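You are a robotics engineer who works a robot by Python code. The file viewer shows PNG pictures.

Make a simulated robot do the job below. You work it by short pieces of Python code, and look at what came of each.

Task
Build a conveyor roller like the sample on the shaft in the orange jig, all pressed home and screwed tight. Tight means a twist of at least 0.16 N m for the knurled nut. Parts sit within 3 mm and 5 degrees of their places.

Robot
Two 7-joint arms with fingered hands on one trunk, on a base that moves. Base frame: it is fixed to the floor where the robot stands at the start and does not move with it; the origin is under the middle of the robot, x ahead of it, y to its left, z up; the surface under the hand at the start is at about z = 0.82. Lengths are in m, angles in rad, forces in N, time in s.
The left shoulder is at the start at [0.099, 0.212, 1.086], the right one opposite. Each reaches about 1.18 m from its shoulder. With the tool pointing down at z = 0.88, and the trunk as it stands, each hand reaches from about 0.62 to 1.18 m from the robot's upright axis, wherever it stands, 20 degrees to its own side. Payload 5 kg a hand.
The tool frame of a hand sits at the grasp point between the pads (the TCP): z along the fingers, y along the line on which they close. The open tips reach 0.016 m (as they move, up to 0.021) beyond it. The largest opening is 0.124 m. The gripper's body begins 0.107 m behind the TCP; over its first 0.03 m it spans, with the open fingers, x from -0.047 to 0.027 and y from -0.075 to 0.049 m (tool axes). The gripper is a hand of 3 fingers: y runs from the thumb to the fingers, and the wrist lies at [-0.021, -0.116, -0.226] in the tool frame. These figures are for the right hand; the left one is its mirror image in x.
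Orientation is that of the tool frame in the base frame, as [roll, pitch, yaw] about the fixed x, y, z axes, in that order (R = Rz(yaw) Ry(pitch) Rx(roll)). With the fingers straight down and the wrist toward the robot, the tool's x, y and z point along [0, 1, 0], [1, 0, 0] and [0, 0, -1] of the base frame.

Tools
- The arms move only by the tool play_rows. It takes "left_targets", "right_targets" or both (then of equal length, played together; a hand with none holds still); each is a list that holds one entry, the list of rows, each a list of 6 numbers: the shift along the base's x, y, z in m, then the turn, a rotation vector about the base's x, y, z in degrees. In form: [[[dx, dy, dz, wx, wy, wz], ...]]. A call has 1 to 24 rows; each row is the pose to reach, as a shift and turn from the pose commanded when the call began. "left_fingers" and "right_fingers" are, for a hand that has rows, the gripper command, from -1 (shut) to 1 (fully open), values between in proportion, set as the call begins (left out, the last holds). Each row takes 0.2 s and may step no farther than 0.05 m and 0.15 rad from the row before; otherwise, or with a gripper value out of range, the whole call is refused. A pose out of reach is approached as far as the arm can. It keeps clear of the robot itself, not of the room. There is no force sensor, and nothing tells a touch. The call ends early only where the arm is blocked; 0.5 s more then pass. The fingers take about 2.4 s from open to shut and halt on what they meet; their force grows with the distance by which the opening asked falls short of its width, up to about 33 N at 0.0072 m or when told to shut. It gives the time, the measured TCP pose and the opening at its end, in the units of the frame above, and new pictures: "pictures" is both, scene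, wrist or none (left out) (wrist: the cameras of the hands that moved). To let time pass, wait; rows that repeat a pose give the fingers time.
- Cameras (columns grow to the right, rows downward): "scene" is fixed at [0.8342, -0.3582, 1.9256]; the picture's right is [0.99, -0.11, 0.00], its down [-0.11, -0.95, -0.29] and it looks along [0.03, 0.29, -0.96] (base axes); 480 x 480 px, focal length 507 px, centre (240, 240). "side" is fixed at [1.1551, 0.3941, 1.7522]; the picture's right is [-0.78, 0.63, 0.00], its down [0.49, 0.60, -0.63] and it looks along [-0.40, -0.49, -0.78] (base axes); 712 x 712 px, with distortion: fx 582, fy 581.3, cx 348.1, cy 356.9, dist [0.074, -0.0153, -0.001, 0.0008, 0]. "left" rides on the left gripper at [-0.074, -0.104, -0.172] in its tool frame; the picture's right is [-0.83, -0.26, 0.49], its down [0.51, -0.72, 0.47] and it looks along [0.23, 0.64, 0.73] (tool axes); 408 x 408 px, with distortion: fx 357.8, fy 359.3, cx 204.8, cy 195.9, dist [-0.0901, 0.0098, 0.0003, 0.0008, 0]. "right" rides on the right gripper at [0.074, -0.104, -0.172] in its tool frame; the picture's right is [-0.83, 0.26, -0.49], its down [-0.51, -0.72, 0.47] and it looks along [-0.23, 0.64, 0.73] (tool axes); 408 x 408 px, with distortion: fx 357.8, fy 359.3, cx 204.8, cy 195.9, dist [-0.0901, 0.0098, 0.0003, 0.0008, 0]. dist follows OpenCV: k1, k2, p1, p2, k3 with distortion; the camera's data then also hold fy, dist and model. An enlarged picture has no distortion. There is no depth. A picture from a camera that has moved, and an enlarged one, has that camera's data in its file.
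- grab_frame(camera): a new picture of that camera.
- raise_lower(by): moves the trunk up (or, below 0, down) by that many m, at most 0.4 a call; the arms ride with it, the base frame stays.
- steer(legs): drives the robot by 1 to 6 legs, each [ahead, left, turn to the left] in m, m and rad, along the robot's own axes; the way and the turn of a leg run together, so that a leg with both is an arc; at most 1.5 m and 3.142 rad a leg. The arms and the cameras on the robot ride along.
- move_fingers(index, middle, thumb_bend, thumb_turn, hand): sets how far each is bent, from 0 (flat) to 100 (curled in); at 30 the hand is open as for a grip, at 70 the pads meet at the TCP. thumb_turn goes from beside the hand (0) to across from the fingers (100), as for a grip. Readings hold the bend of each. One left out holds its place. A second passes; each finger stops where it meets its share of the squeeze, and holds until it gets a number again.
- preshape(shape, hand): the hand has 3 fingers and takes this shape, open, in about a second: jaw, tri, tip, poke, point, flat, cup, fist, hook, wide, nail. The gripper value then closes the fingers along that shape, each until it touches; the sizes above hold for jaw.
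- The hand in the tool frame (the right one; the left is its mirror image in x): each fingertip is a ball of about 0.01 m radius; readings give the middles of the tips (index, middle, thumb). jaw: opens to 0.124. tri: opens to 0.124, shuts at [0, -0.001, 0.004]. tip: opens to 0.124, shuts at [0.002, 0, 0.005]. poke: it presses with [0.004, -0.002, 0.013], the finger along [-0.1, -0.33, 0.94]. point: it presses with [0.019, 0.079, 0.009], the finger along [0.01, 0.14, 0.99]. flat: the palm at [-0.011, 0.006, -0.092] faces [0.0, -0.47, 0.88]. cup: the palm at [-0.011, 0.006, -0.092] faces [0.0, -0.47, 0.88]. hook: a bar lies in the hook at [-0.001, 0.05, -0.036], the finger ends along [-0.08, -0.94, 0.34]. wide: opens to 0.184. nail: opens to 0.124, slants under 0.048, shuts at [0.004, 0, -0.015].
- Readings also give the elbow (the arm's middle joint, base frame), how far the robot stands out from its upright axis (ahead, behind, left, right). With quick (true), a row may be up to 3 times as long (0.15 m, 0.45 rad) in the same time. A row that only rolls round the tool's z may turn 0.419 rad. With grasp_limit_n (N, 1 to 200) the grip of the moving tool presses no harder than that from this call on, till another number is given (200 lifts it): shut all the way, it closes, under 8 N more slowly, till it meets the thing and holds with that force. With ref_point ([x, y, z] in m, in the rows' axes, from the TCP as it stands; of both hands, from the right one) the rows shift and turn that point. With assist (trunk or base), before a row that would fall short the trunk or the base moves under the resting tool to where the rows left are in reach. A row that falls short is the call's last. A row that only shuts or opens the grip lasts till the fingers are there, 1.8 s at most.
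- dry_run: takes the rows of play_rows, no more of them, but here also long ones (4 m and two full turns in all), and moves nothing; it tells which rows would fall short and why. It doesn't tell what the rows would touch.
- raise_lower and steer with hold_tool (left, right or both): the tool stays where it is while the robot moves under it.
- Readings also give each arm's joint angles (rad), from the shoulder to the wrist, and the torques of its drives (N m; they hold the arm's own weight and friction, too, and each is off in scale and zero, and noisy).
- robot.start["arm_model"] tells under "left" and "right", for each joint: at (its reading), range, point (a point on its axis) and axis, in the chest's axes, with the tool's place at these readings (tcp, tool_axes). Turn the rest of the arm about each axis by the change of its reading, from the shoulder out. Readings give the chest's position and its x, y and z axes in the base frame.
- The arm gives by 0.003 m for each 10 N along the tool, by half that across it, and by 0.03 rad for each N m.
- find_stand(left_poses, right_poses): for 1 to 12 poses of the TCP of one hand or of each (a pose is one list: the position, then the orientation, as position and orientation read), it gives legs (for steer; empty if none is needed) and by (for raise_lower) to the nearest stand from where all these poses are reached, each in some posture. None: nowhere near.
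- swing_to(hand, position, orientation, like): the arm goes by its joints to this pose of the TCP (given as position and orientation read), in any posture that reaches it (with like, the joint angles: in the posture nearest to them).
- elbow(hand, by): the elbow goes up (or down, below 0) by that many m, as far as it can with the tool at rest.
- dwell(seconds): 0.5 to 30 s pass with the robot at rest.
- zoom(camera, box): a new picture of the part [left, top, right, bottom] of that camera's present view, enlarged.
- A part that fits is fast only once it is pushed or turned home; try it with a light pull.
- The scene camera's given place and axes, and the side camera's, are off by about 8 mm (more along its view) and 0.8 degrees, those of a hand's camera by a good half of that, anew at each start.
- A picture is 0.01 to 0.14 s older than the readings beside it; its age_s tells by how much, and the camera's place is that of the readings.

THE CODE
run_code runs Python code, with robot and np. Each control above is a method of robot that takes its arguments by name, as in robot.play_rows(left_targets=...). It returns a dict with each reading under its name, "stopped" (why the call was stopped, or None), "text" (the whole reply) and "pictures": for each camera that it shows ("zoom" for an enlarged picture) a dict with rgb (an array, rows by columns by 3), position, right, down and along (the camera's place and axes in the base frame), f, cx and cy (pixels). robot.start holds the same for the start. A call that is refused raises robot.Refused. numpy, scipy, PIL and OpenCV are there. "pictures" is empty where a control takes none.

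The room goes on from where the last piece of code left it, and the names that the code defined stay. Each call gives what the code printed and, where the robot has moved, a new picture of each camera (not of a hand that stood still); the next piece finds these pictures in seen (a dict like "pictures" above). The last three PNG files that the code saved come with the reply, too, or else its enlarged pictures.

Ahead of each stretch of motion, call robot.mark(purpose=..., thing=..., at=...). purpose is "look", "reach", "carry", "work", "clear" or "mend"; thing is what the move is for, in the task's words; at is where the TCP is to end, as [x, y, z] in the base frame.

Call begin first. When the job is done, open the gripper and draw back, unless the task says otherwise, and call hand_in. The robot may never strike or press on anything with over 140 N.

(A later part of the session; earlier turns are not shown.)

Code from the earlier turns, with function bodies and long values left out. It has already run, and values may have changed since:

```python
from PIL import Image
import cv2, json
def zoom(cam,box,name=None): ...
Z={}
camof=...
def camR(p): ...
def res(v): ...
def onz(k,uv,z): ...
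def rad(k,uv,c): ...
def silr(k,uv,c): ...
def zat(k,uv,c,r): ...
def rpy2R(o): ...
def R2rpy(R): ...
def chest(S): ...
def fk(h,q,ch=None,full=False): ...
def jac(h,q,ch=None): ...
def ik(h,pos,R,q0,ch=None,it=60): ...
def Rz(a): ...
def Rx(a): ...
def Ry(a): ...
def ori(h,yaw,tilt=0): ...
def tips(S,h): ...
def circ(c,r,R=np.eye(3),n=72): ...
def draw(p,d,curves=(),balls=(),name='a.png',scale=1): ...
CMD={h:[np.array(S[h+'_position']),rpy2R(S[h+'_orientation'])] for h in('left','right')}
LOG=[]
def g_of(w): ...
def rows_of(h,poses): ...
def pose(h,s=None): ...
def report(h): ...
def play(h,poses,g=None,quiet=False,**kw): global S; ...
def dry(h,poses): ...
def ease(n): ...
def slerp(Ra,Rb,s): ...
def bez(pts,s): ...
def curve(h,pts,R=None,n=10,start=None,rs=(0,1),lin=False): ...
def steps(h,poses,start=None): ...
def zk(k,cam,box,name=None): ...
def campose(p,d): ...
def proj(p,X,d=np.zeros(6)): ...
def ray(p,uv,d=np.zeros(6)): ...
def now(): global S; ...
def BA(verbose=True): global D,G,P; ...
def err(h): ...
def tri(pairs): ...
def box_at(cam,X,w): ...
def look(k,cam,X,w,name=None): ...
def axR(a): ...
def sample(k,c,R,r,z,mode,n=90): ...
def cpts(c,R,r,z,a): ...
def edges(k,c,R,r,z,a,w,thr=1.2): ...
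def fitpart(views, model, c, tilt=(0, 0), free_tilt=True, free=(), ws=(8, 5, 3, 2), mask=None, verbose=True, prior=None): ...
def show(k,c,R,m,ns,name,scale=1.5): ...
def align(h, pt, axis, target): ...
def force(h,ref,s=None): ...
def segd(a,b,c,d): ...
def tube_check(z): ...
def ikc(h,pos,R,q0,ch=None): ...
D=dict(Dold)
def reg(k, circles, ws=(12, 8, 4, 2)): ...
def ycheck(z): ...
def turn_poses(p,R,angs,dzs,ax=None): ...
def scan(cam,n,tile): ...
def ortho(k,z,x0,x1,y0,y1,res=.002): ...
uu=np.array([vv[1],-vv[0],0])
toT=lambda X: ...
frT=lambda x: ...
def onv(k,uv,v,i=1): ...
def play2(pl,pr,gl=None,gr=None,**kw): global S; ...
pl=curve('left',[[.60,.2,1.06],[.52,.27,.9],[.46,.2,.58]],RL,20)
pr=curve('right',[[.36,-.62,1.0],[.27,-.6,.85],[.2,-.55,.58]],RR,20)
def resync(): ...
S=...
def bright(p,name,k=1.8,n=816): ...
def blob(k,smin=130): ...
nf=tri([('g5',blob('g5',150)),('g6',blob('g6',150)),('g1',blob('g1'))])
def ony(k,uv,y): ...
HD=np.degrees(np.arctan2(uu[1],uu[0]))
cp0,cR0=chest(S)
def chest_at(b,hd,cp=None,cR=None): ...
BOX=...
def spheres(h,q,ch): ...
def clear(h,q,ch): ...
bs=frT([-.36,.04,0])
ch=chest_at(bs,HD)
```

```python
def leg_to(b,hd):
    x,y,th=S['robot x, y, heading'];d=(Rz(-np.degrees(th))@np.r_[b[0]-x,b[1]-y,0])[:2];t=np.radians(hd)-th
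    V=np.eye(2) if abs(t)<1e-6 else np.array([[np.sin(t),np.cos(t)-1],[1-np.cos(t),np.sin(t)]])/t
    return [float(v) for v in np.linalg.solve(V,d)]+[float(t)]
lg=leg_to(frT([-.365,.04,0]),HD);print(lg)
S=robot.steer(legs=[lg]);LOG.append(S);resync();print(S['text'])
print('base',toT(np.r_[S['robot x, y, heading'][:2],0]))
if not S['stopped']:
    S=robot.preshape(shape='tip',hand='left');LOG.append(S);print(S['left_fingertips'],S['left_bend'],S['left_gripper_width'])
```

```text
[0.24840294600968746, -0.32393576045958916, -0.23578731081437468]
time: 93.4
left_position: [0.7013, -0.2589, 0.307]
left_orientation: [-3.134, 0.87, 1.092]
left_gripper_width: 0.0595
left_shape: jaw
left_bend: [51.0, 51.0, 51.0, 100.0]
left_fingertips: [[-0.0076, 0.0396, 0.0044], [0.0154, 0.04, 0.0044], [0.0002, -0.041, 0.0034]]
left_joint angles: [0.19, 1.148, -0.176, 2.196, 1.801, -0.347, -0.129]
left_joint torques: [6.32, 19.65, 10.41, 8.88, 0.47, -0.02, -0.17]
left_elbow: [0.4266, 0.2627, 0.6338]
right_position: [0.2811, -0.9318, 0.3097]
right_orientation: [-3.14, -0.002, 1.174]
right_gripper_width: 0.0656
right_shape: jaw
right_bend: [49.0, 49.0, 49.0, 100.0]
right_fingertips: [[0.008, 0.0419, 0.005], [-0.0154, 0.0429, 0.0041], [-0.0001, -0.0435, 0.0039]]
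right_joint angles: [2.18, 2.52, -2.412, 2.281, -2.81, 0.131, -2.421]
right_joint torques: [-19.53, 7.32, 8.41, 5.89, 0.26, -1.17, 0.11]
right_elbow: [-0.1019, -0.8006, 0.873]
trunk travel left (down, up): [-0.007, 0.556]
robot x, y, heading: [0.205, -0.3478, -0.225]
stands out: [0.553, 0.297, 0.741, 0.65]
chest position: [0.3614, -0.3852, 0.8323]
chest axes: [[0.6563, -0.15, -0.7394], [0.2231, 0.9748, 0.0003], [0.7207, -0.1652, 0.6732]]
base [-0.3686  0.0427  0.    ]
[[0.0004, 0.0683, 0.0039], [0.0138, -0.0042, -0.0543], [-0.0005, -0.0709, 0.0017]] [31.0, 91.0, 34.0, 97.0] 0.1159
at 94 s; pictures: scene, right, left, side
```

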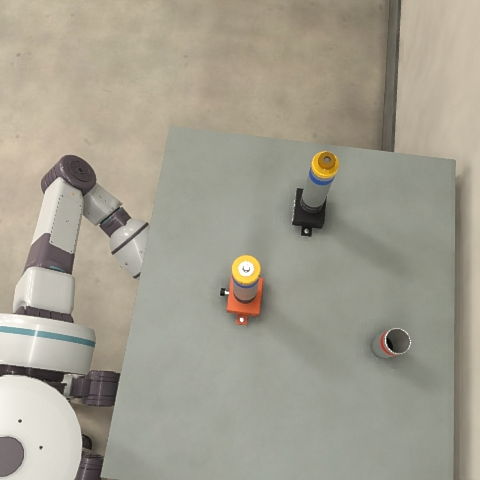

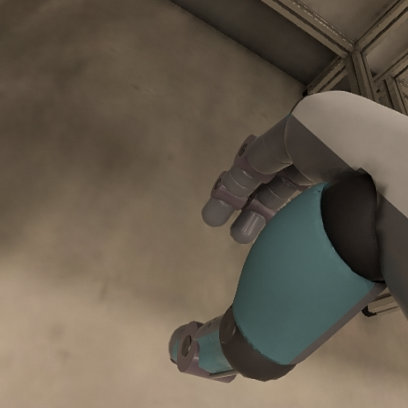

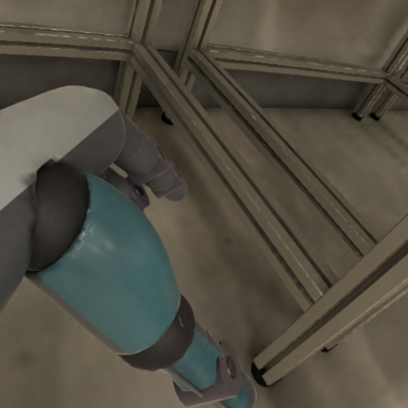

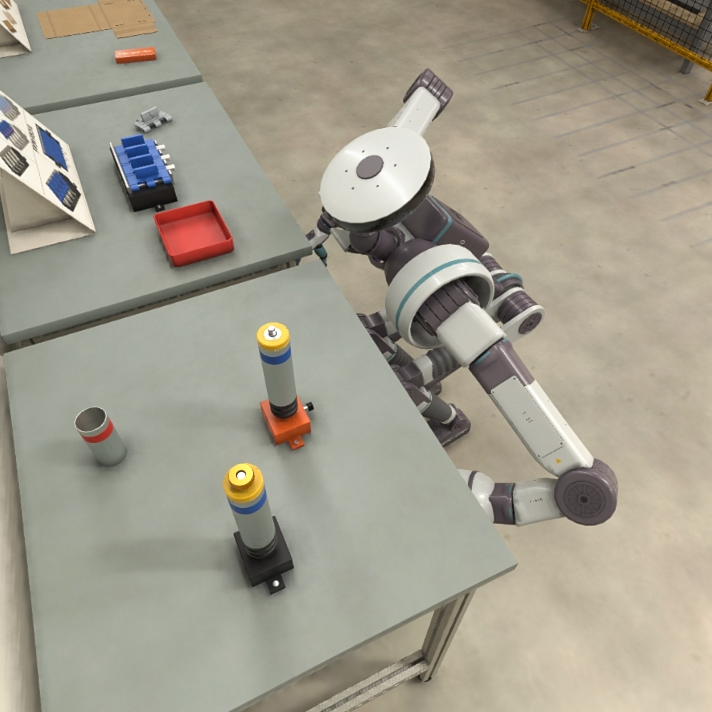

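```python
RF=ori('left',HD-14,55)
gf=np.r_[nf[:2],.014];pre=gf-.06*RF[:,2]
path=curve('left',[frT([.3,.23,.2]),frT([.45,.16,.09]),pre],RF,16);steps('left',path)
q=np.array(S['left_joint angles']);ch=chest(S)
for p_,R_ in path[1::2]:
    q,e=ikc('left',p_,R_,q,ch);print(toT(p_).round(3),round(e,4),clear('left',q,ch))
r=dry('left',path+[(gf,RF)])
if 'every row' in r['text']:
    play('left',path[:9],g=g_of(.056))
    print(S['left_elbow'],clear('left',S['left_joint angles'],chest(S)),S['chest position'])
    cl=clear('left',S['left_joint angles'],chest(S))
    if not S['stopped'] and min(v[0] for v in cl.values())>.045:
        play('left',path[9:])
        print(S['left_joint angles'],toT(S['left_elbow']),clear('left',S['left_joint angles'],chest(S)),S['left_fingertips'],S['chest position'])
        p=look('g8','left',nf+[0,0,.005],100);draw(p,D['left'],[circ(np.r_[nf[:2],.012],.016),circ(np.r_[nf[:2],.015],.0063)],balls=tips(S,'left'),name='a.png',scale=2)
```

```text
max step 0.0441 0.007847771176409253
[0.122 0.243 0.292] 0.0 {'shoulder': (0.072, 'top')}
[0.172 0.236 0.265] 0.0 {'shoulder': (0.072, 'top')}
[0.237 0.224 0.227] 0.0 {'shoulder': (0.072, 'top')}
[0.308 0.202 0.182] 0.0 {'shoulder': (0.072, 'top')}
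[0.373 0.169 0.134] 0.0 {'shoulder': (0.072, 'top')}
[0.419 0.126 0.092] 0.0 {'shoulder': (0.072, 'top'), 'index': (0.063, 'rail')}
[0.44  0.082 0.062] 0.0 {'shoulder': (0.072, 'top'), 'hand': (0.081, 'rail'), 'index': (0.045, 'rail'), 'thumb': (0.068, 'rail')}
[0.441 0.053 0.048] 0.0 {'shoulder': (0.072, 'top'), 'hand': (0.058, 'rail'), 'index': (0.04, 'rail'), 'thumb': (0.062, 'rail')}
every row is in reach
left fingertips at the last pose, as now bent (base frame): [[1.032, -0.605, 0.013], [0.994, -0.521, 0.037], [0.907, -0.538, 0.014]]
t=97.1 left pos [ 0.9285 -0.3756  0.1603] err mm [-0.9 -1.8  2.5] rot err deg [-0.24  0.06 -0.17] w 0.0555 stopped None
[0.5549, 0.0613, 0.4252] {'shoulder': (0.072, 'top')} [0.3616, -0.3838, 0.8319]
t=98.9 left pos [ 0.995  -0.5275  0.049 ] err mm [ 0.2 -0.1  0.6] rot err deg [-0.2   0.12  0.11] w 0.0553 stopped None
[1.211, 0.22, -0.529, 0.822, 1.791, -0.744, -0.6] [0.0058 0.3429 0.3914] {'shoulder': (0.072, 'top'), 'hand': (0.059, 'rail'), 'index': (0.04, 'rail'), 'thumb': (0.062, 'rail')} [[-0.0008, 0.0377, 0.0055], [0.0129, -0.004, -0.0558], [0.0, -0.0396, 0.0038]] [0.3616, -0.3838, 0.832]
at 99 s; pictures: scene, left, side, a.png
```

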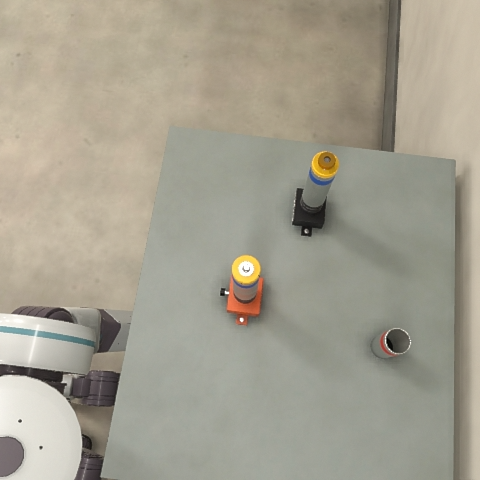

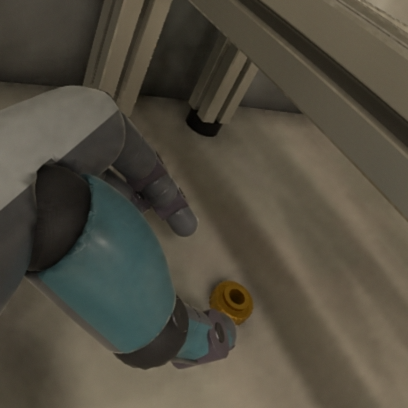

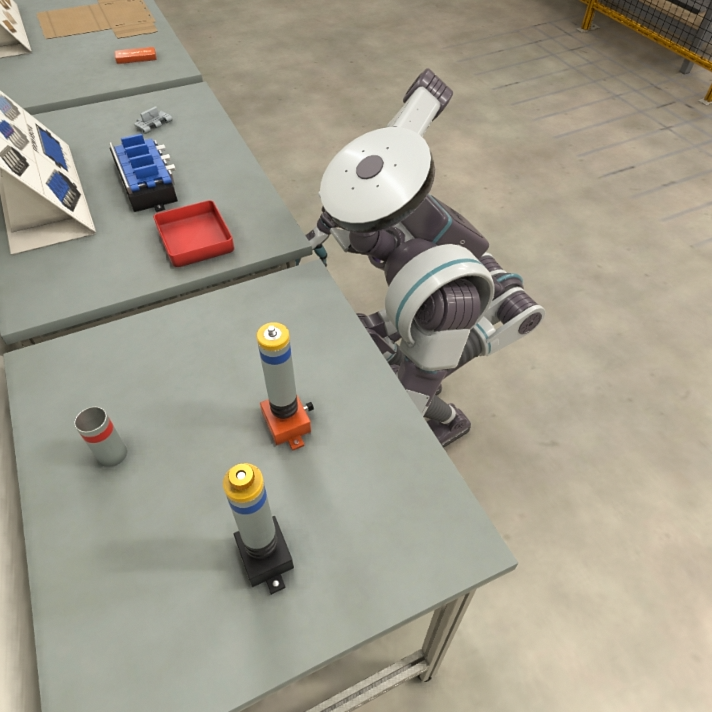

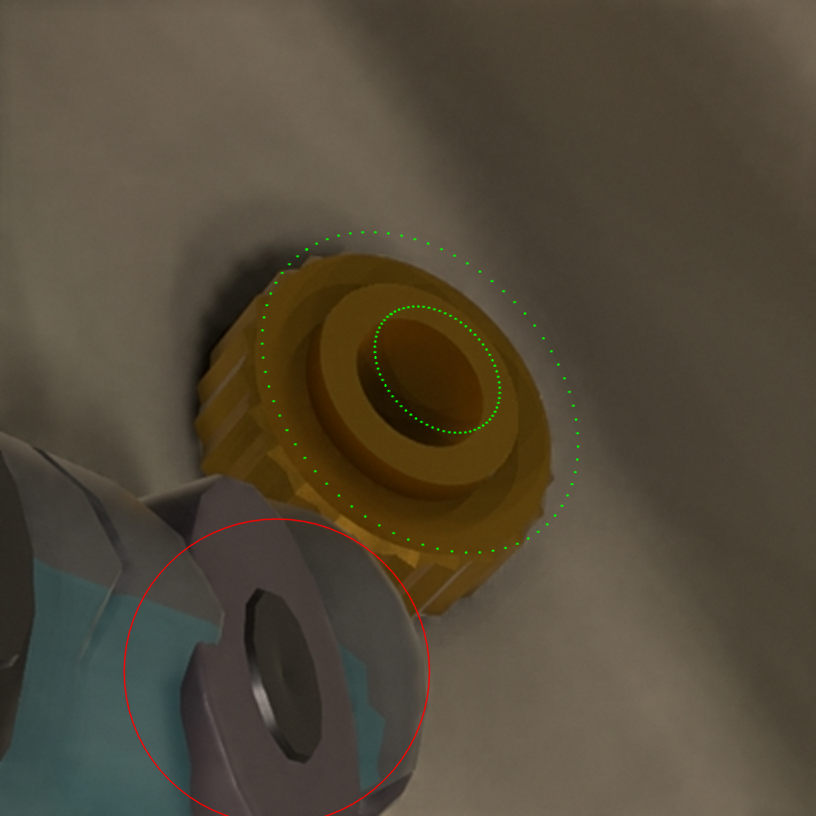

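```python
MU={'hole':[.0063,0,'all'],'boss':[.010,0,'all'],'face':[.015,-.003,'all']}
c0=onz('g8',(420/2,382/2),.015)
c,R,MU=fitpart({'g8':list(MU)},MU,c0,free_tilt=False,free=[('boss',0),('face',0),('face',1),('hole',0)],ws=(5,3,2),prior=lambda y:np.array([(y[2]-.015)/.00002]))
show('g8',c,R,MU,list(MU),'a.png',2)
nf=c.copy()
mid=np.array([-.001,-.001,.0045]);Rm=pose('left')[1]
gf=np.r_[(nf-Rm@mid)[:2],.0128]
t=gf-err('left')
play('left',curve('left',[t+[0,0,.004]-.012*RF[:,2],t],RF,6)+[(t,RF)])
print('want',gf,'tips',tips(S,'left'),clear('left',S['left_joint angles'],chest(S)))
p=look('g9','left',nf,110)
c,R,_=fitpart({'g9':list(MU)},MU,nf,free_tilt=False,ws=(10,6,3,2),prior=lambda y:np.array([(y[2]-.015)/.00002]))
p=dict(p);p['rgb']=np.clip(p['rgb']*1.6,0,255).astype(np.uint8);draw(p,D['left'],[circ(c,.0063),circ(c-[0,0,.003],.015)],balls=tips(S,'left'),name='b.png',scale=2)
T=tips(S,'left');print('nut from pinch middle (tool y, forward)',(c-(T[0]+T[2])/2)@RF[:,1],(c-(T[0]+T[2])/2)@np.cross(RF[:,1],[0,0,1]))
```

```text
c [ 0.972  -0.5683  0.015 ] axis [0. 0. 1.] n 265 med 0.04 sd [0.  0.  0.  0.1 0.1] {('boss', 0): np.float64(0.0099), ('face', 0): np.float64(0.0149), ('face', 1): np.float64(-0.003), ('hole', 0): np.float64(0.0063)}
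t=100.4 left pos [ 0.9757 -0.5642  0.0141] err mm [1.1 0.6 1.9] rot err deg [-0.3   0.06  0.08] w 0.0557 stopped None
want [ 0.9749 -0.565   0.0128] tips [[ 1.0064 -0.5846  0.0109]
 [ 0.9966 -0.5151  0.0353]
 [ 0.939  -0.5489  0.0126]] {'shoulder': (0.072, 'top'), 'hand': (0.051, 'rail'), 'cam': (0.052, 'rail'), 'stalk': (0.066, 'rail'), 'index': (0.051, 'rail'), 'thumb': (0.067, 'rail')}
c [ 0.9716 -0.5695  0.015 ] axis [0. 0. 1.] n 263 med 0.25 sd [0.  0.  0.  0.1 0.1] {}
nut from pinch middle (tool y, forward) 0.00034811300566144754 0.002939975178314752
at 100 s; pictures: scene, left, side, a.png, b.png
```

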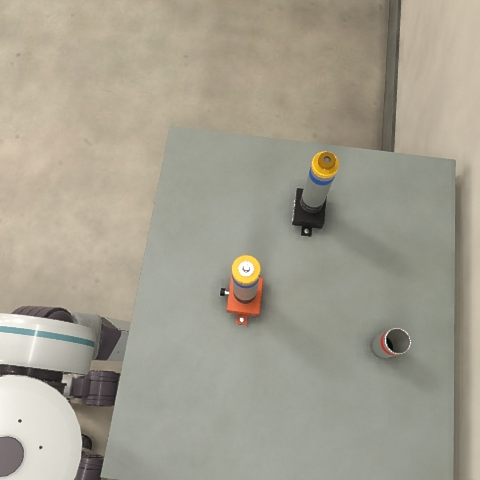

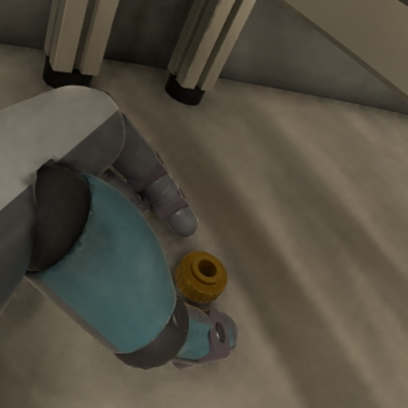

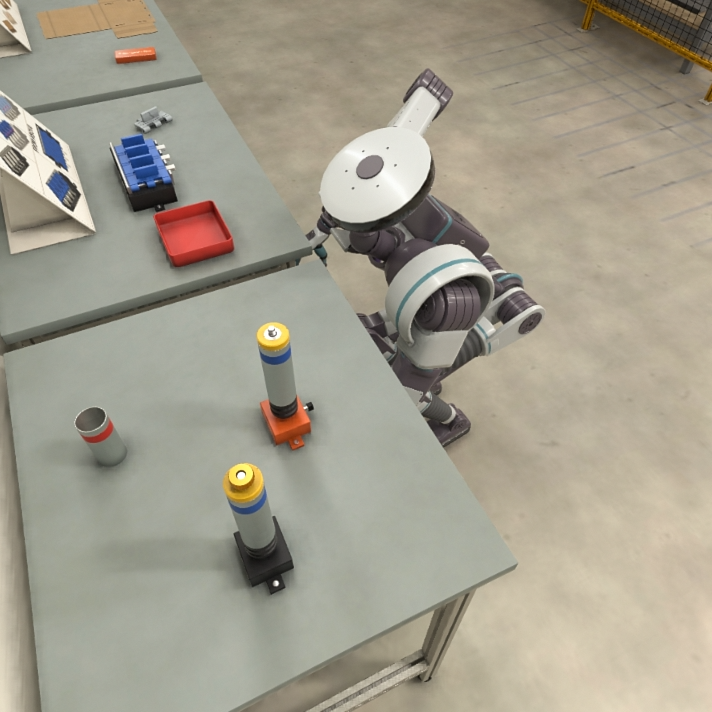

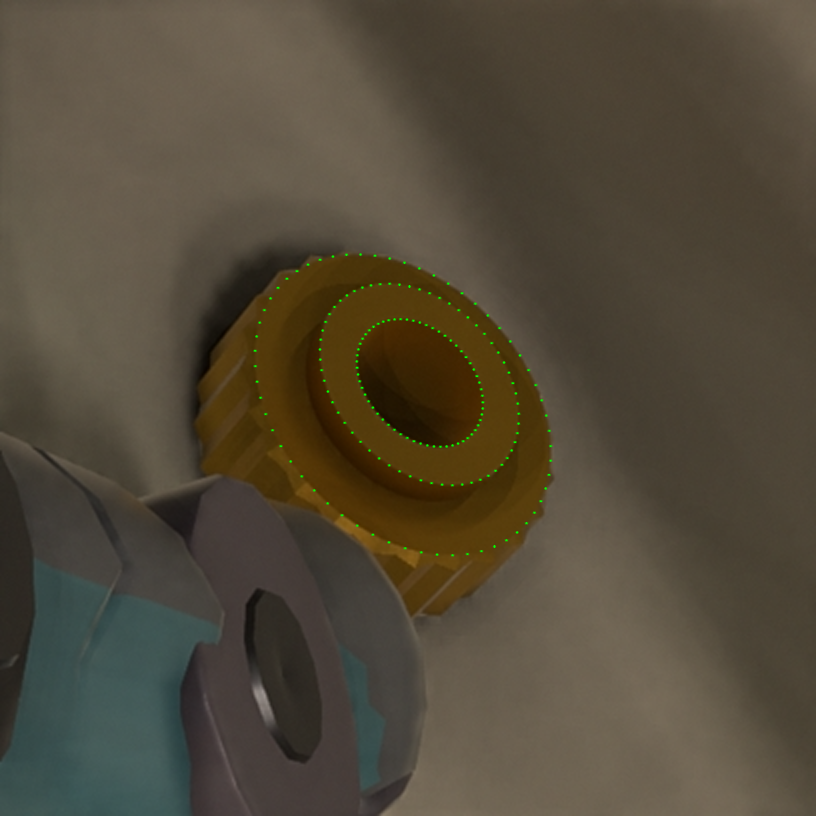

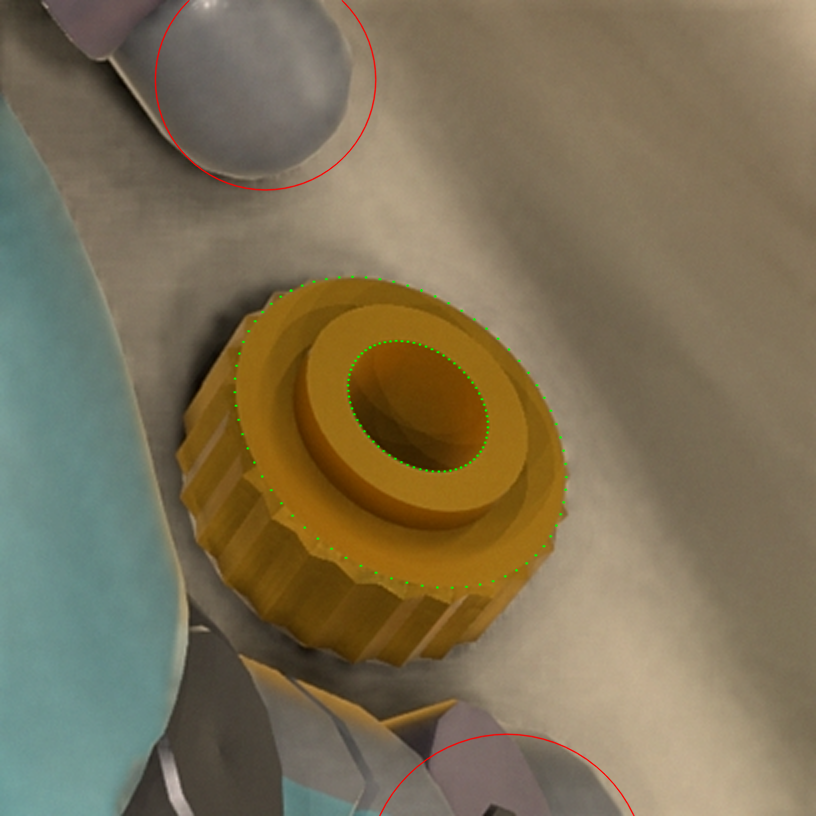

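```python
fw=np.cross(RF[:,1],[0,0,1]);print(fw)
ref=S;t=CMD['left'][0]+.0031*fw+.0008*RF[:,1]-[0,0,.0022]
play('left',[(t,RF)]*2);print(force('left',ref),tips(S,'left'),S['left_fingertips'])
def nutfloor(name='b.png',free=False):
    p=look('g9','left',nf,110)
    c,R,_=fitpart({'g9':list(MU)},MU,nf,free_tilt=False,ws=(14,10,6,3,2),prior=lambda y:np.array([(y[2]-.015)/.00002]))
    c2,R2,_=fitpart({'g9':list(MU)},MU,c,ws=(3,2))
    p=dict(p);p['rgb']=np.clip(p['rgb']*1.6,0,255).astype(np.uint8);draw(p,D['left'],[circ(c,.0063),circ(c-[0,0,.003],.015)],balls=tips(S,'left'),name=name,scale=2)
    T=tips(S,'left')
    for x in(c,c2):print('nut from pinch middle (tool y, forward, up)',((x-(T[0]+T[2])/2)@np.array([RF[:,1],fw,[0,0,1]]).T*1e3).round(1))
    return c2,R2
c,R=nutfloor()
```

```text
[-0.4619 -0.8869  0.    ]
t=100.9 left pos [ 0.9758 -0.5657  0.0143] err mm [1.9 2.2 4.3] rot err deg [-0.3   0.06  0.2 ] w 0.0559 stopped None
[-0.7 -2.8 -4. ] [[ 1.0058 -0.5856  0.0118]
 [ 0.9966 -0.5166  0.0355]
 [ 0.9384 -0.5505  0.013 ]] [[-0.0001, 0.0358, 0.0047], [0.0129, -0.004, -0.0558], [-0.0011, -0.0402, 0.0037]]
c [ 0.9714 -0.569   0.015 ] axis [0. 0. 1.] n 258 med 0.25 sd [0.  0.  0.  0.1 0.1] {}
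c [ 0.9716 -0.5696  0.0144] axis [ 0.0037 -0.0029  1.    ] n 254 med 0.02 sd [0.0001 0.0003 0.0003 0.0035 0.0035] {}
nut from pinch middle (tool y, forward, up) [-0.2  1.2  2.6]
nut from pinch middle (tool y, forward, up) [0.2 1.6 2. ]
at 101 s; pictures: scene, side, b.png
```

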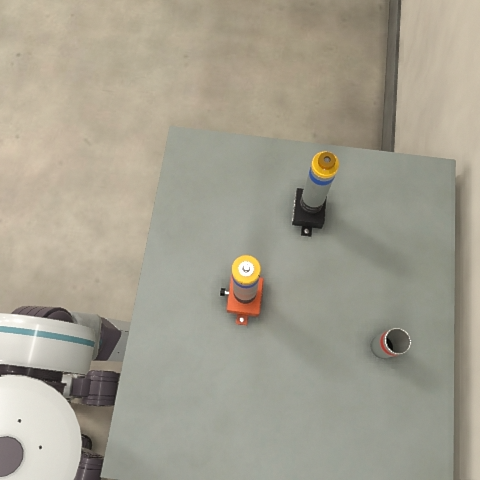

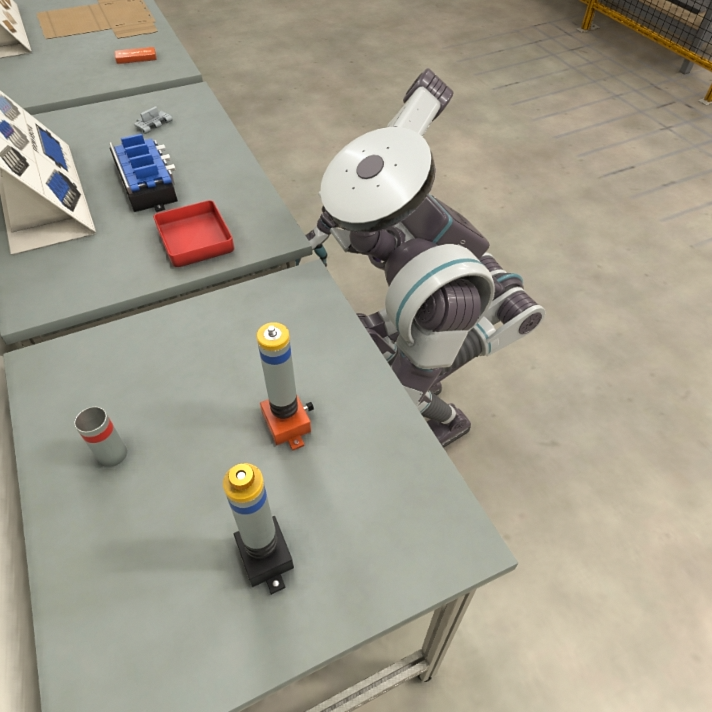

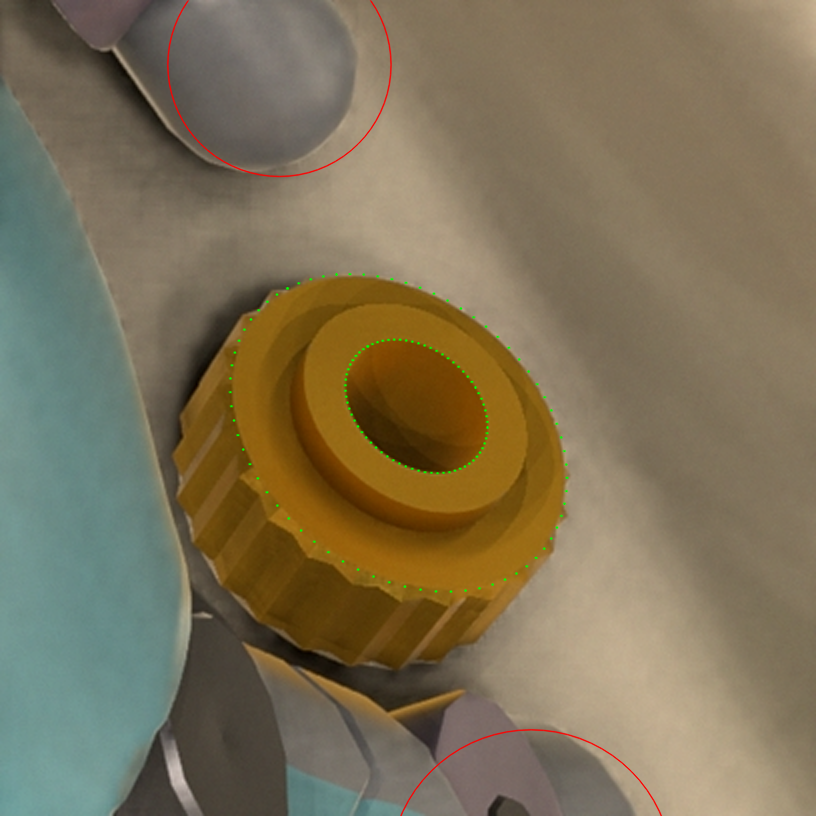

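```python
t=CMD['left'][0]+[0,0,.0012]+.0003*fw
play('left',[(t,RF)]*3,g=-1,grasp_limit_n=6)
print(force('left',ref),S['left_fingertips'],S['left_bend'],tips(S,'left'))
c,R=nutfloor()
```

```text
t=102.0 left pos [ 0.9741 -0.5676  0.0127] err mm [0.3 0.6 1.5] rot err deg [-0.22  0.32  0.1 ] w 0.04 stopped None
[ 0.7 -0.1 -1.1] [[-0.0012, 0.0273, 0.005], [0.0129, -0.004, -0.0558], [-0.0019, -0.0346, 0.0043]] [57.0, 93.0, 56.0, 100.0] [[ 0.9961 -0.5844  0.0108]
 [ 0.9951 -0.5185  0.0338]
 [ 0.9413 -0.5558  0.0119]]
c [ 0.9716 -0.5691  0.015 ] axis [0. 0. 1.] n 255 med 0.01 sd [0.  0.  0.  0.1 0.1] {}
c [ 0.9715 -0.5688  0.0153] axis [ 0.0005 -0.004   1.    ] n 256 med 0.03 sd [0.0001 0.0003 0.0003 0.0035 0.0036] {}
nut from pinch middle (tool y, forward, up) [ 2.1 -2.3  3.7]
nut from pinch middle (tool y, forward, up) [ 1.9 -2.4  3.9]
at 102 s; pictures: scene, left, side, b.png
```

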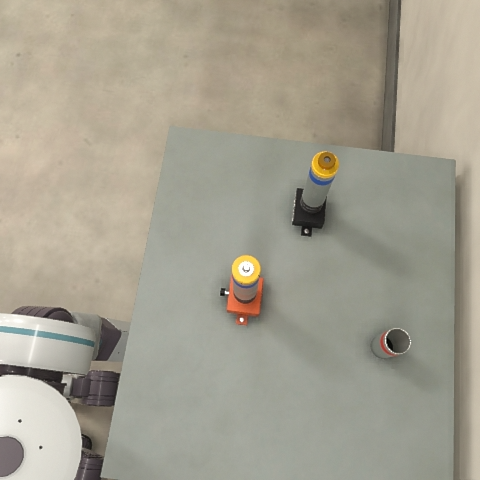

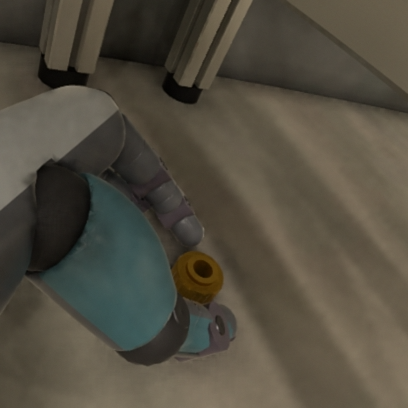

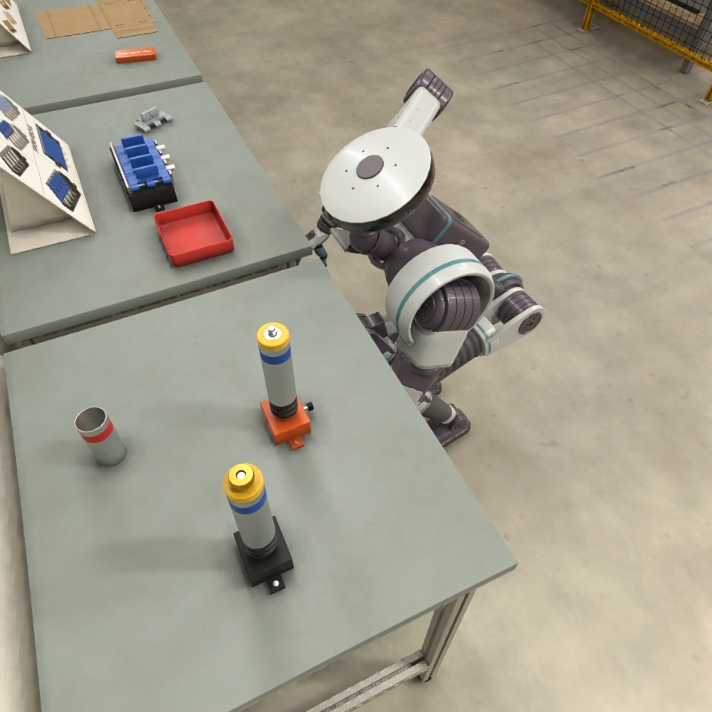

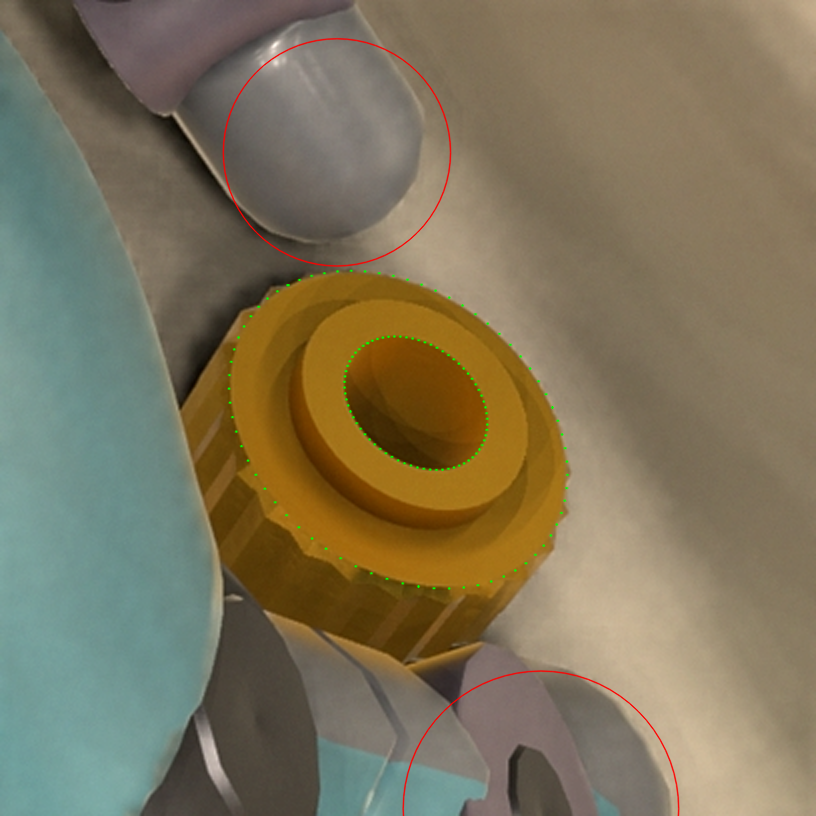

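```python
t=CMD['left'][0]-.0011*fw+.0008*RF[:,1]-[0,0,.0003]
play('left',[(t,RF)]*6)
print(force('left',ref),S['left_fingertips'],S['left_bend'],tips(S,'left'))
c,R=nutfloor()
```

```text
t=103.7 left pos [ 0.9768 -0.5678  0.0138] err mm [ 1.8 -0.2  2.9] rot err deg [-0.24  0.29  0.15] w 0.0235 stopped None
[0.8 1.2 0.6] [[-0.0026, 0.0184, 0.0049], [0.0132, -0.0038, -0.0683], [-0.0021, -0.0295, 0.0039]] [63.0, 99.0, 60.0, 100.0] [[ 0.9906 -0.5811  0.0131]
 [ 1.0028 -0.5095  0.0418]
 [ 0.9486 -0.5582  0.0134]]
c [ 0.97   -0.5676  0.0163] axis [0. 0. 1.] n 246 med 0.23 sd [0.0001 0.0002 0.0002 0.1    0.1   ] {}
c [ 0.9699 -0.5674  0.0165] axis [-0.0018 -0.0025  1.    ] n 244 med 0.02 sd [0.0001 0.0003 0.0003 0.0036 0.0041] {}
nut from pinch middle (tool y, forward, up) [-0.6 -2.   3.1]
nut from pinch middle (tool y, forward, up) [-0.7 -2.1  3.2]
at 104 s; pictures: scene, left, side, b.png
```

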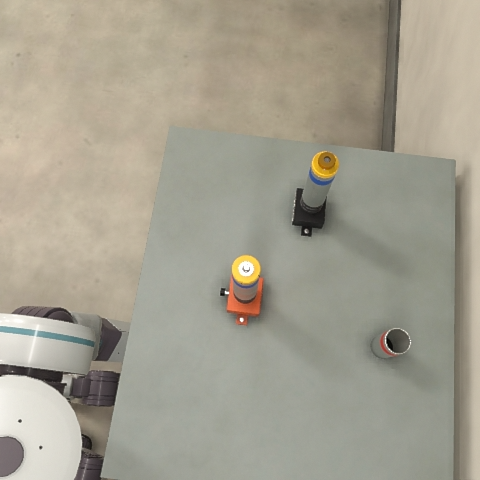

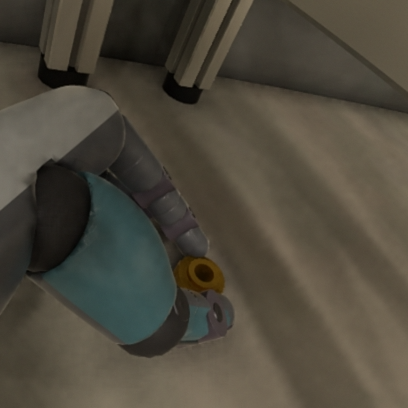

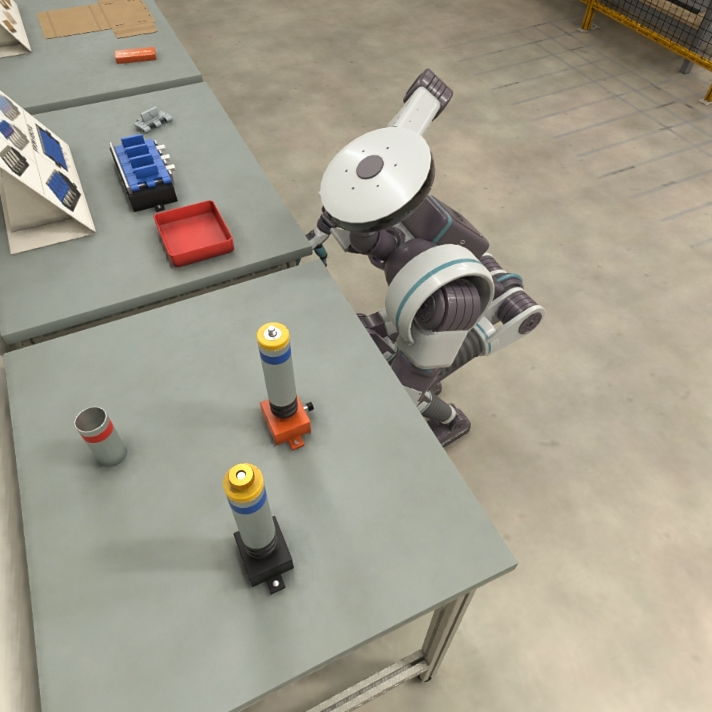

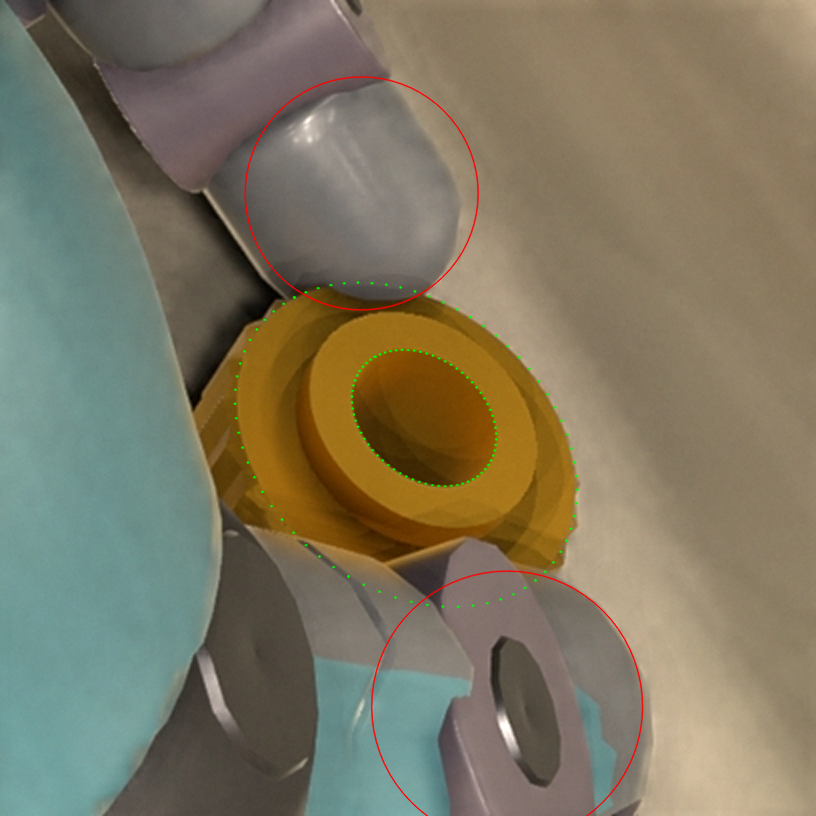

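```python
def inhand(h,c,R):
    p,Rm=pose(h);print('in tool mm',(Rm.T@(c-p)*1e3).round(1),'axis',(Rm.T@R[:,2]).round(3),'w',S[h+'_gripper_width']);return Rm.T@(c-p),Rm.T@R[:,2]
o_n,a_n=inhand('left',c,R)
def nut_in_left(name='b.png'):
    global o_n,a_n
    p,Rm=pose('left');c=p+Rm@o_n;a=Rm@a_n
    pic=look('g9','left',c,110)
    rv=np.cross([0,0,1.],a);rv=rv/max(np.linalg.norm(rv),1e-9)*np.arccos(np.clip(a[2],-1,1))
    c,R,_=fitpart({'g9':list(MU)},MU,c,tilt=rv[:2],ws=(12,8,5,3,2))
    pic=dict(pic);pic['rgb']=np.clip(pic['rgb']*1.4,0,255).astype(np.uint8);draw(pic,D['left'],[circ(c,.0063,R),circ(c-.003*R[:,2],.015,R)],name=name,scale=1.5)
    o_n,a_n=inhand('left',c,R);return c,R
a=CMD['left'][0]
path=[(a+[0,0,z]-s*fw,RF) for z,s in((.003,0),(.008,.002),(.013,.008),(.016,.02),(.018,.04),(.018,.065),(.018,.09),(.018,.11),(.018,.12))]
play('left',path+[path[-1]]*2);print(S['left_fingertips'])
c,R=nut_in_left()
```

```text
in tool mm [-3.8 -6.3  0.8] axis [-0.824 -0.003 -0.566] w 0.0235
t=106.0 left pos [ 1.0305 -0.4607  0.0314] err mm [0.1 0.5 2.5] rot err deg [-0.28 -0.03 -0.05] w 0.0223 stopped None
[[-0.002, 0.0186, 0.0059], [0.0122, -0.0035, -0.0709], [-0.0012, -0.0269, 0.0041]]
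c [ 1.0255 -0.4599  0.0328] axis [-0.029   0.017   0.9994] n 243 med 0.02 sd [0.0001 0.0003 0.0004 0.0039 0.0041] {}
in tool mm [-2.1 -4.8  0.6] axis [-0.82  -0.031 -0.571] w 0.0223
at 106 s; pictures: scene, left, side, b.png
```

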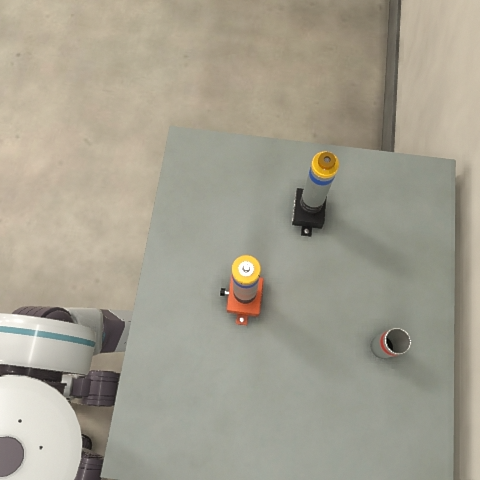

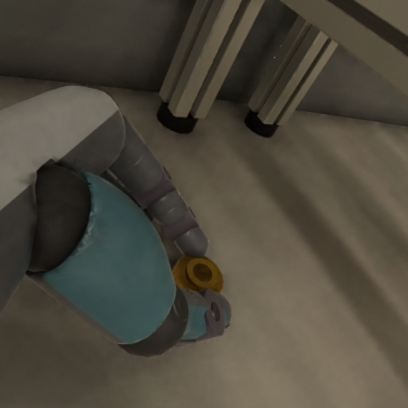

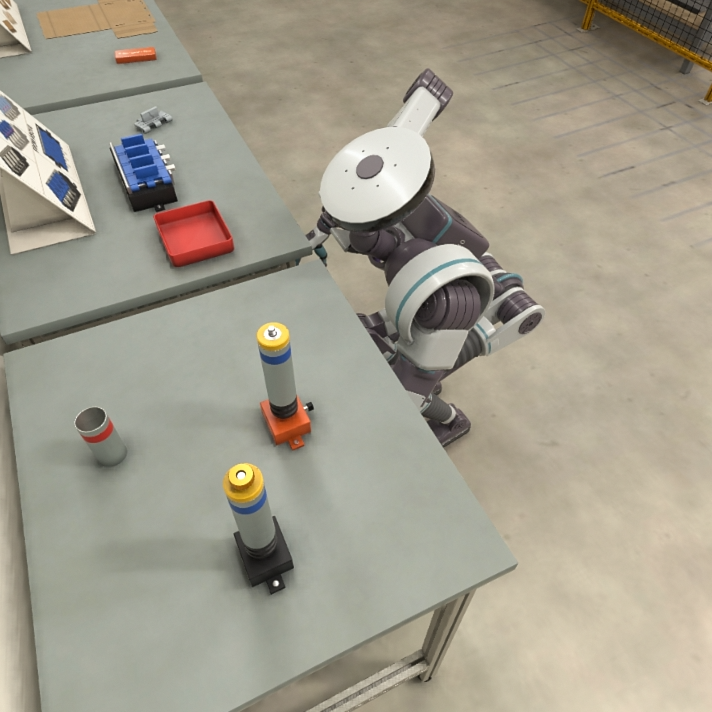

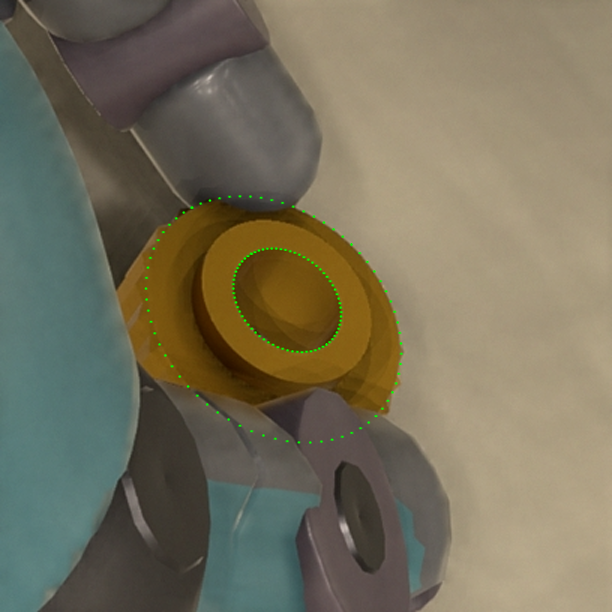

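```python
a=CMD['left'][0];print(toT(a))
path=curve('left',[frT([.42,.24,.028]),frT([.22,.28,.028])],RF,12);steps('left',path)
r=dry('left',path)
play('left',path);print(S['left_fingertips'],clear('left',S['left_joint angles'],chest(S)))
c,R=nut_in_left()
```

```text
[0.4604 0.1253 0.0289]
max step 0.0346 0.0
every row is in reach
left fingertips at the last pose, as now bent (base frame): [[0.847, -0.269, 0.027], [0.861, -0.195, 0.06], [0.808, -0.245, 0.028]]
t=108.9 left pos [ 0.8298 -0.2527  0.0312] err mm [-3.   1.9  3.2] rot err deg [-0.16 -0.05  0.13] w 0.0214 stopped None
[[-0.002, 0.0186, 0.0059], [0.0122, -0.0035, -0.0709], [-0.0019, -0.0284, 0.0035]] {'shoulder': (0.071, 'top')}
c [ 0.8248 -0.2535  0.0326] axis [-0.0167  0.0152  0.9997] n 236 med 0.23 sd [0.0001 0.0003 0.0003 0.0038 0.0043] {}
in tool mm [-2.9 -4.1  1.7] axis [-0.817 -0.02  -0.577] w 0.0214
at 109 s; pictures: scene, left, side, b.png
```

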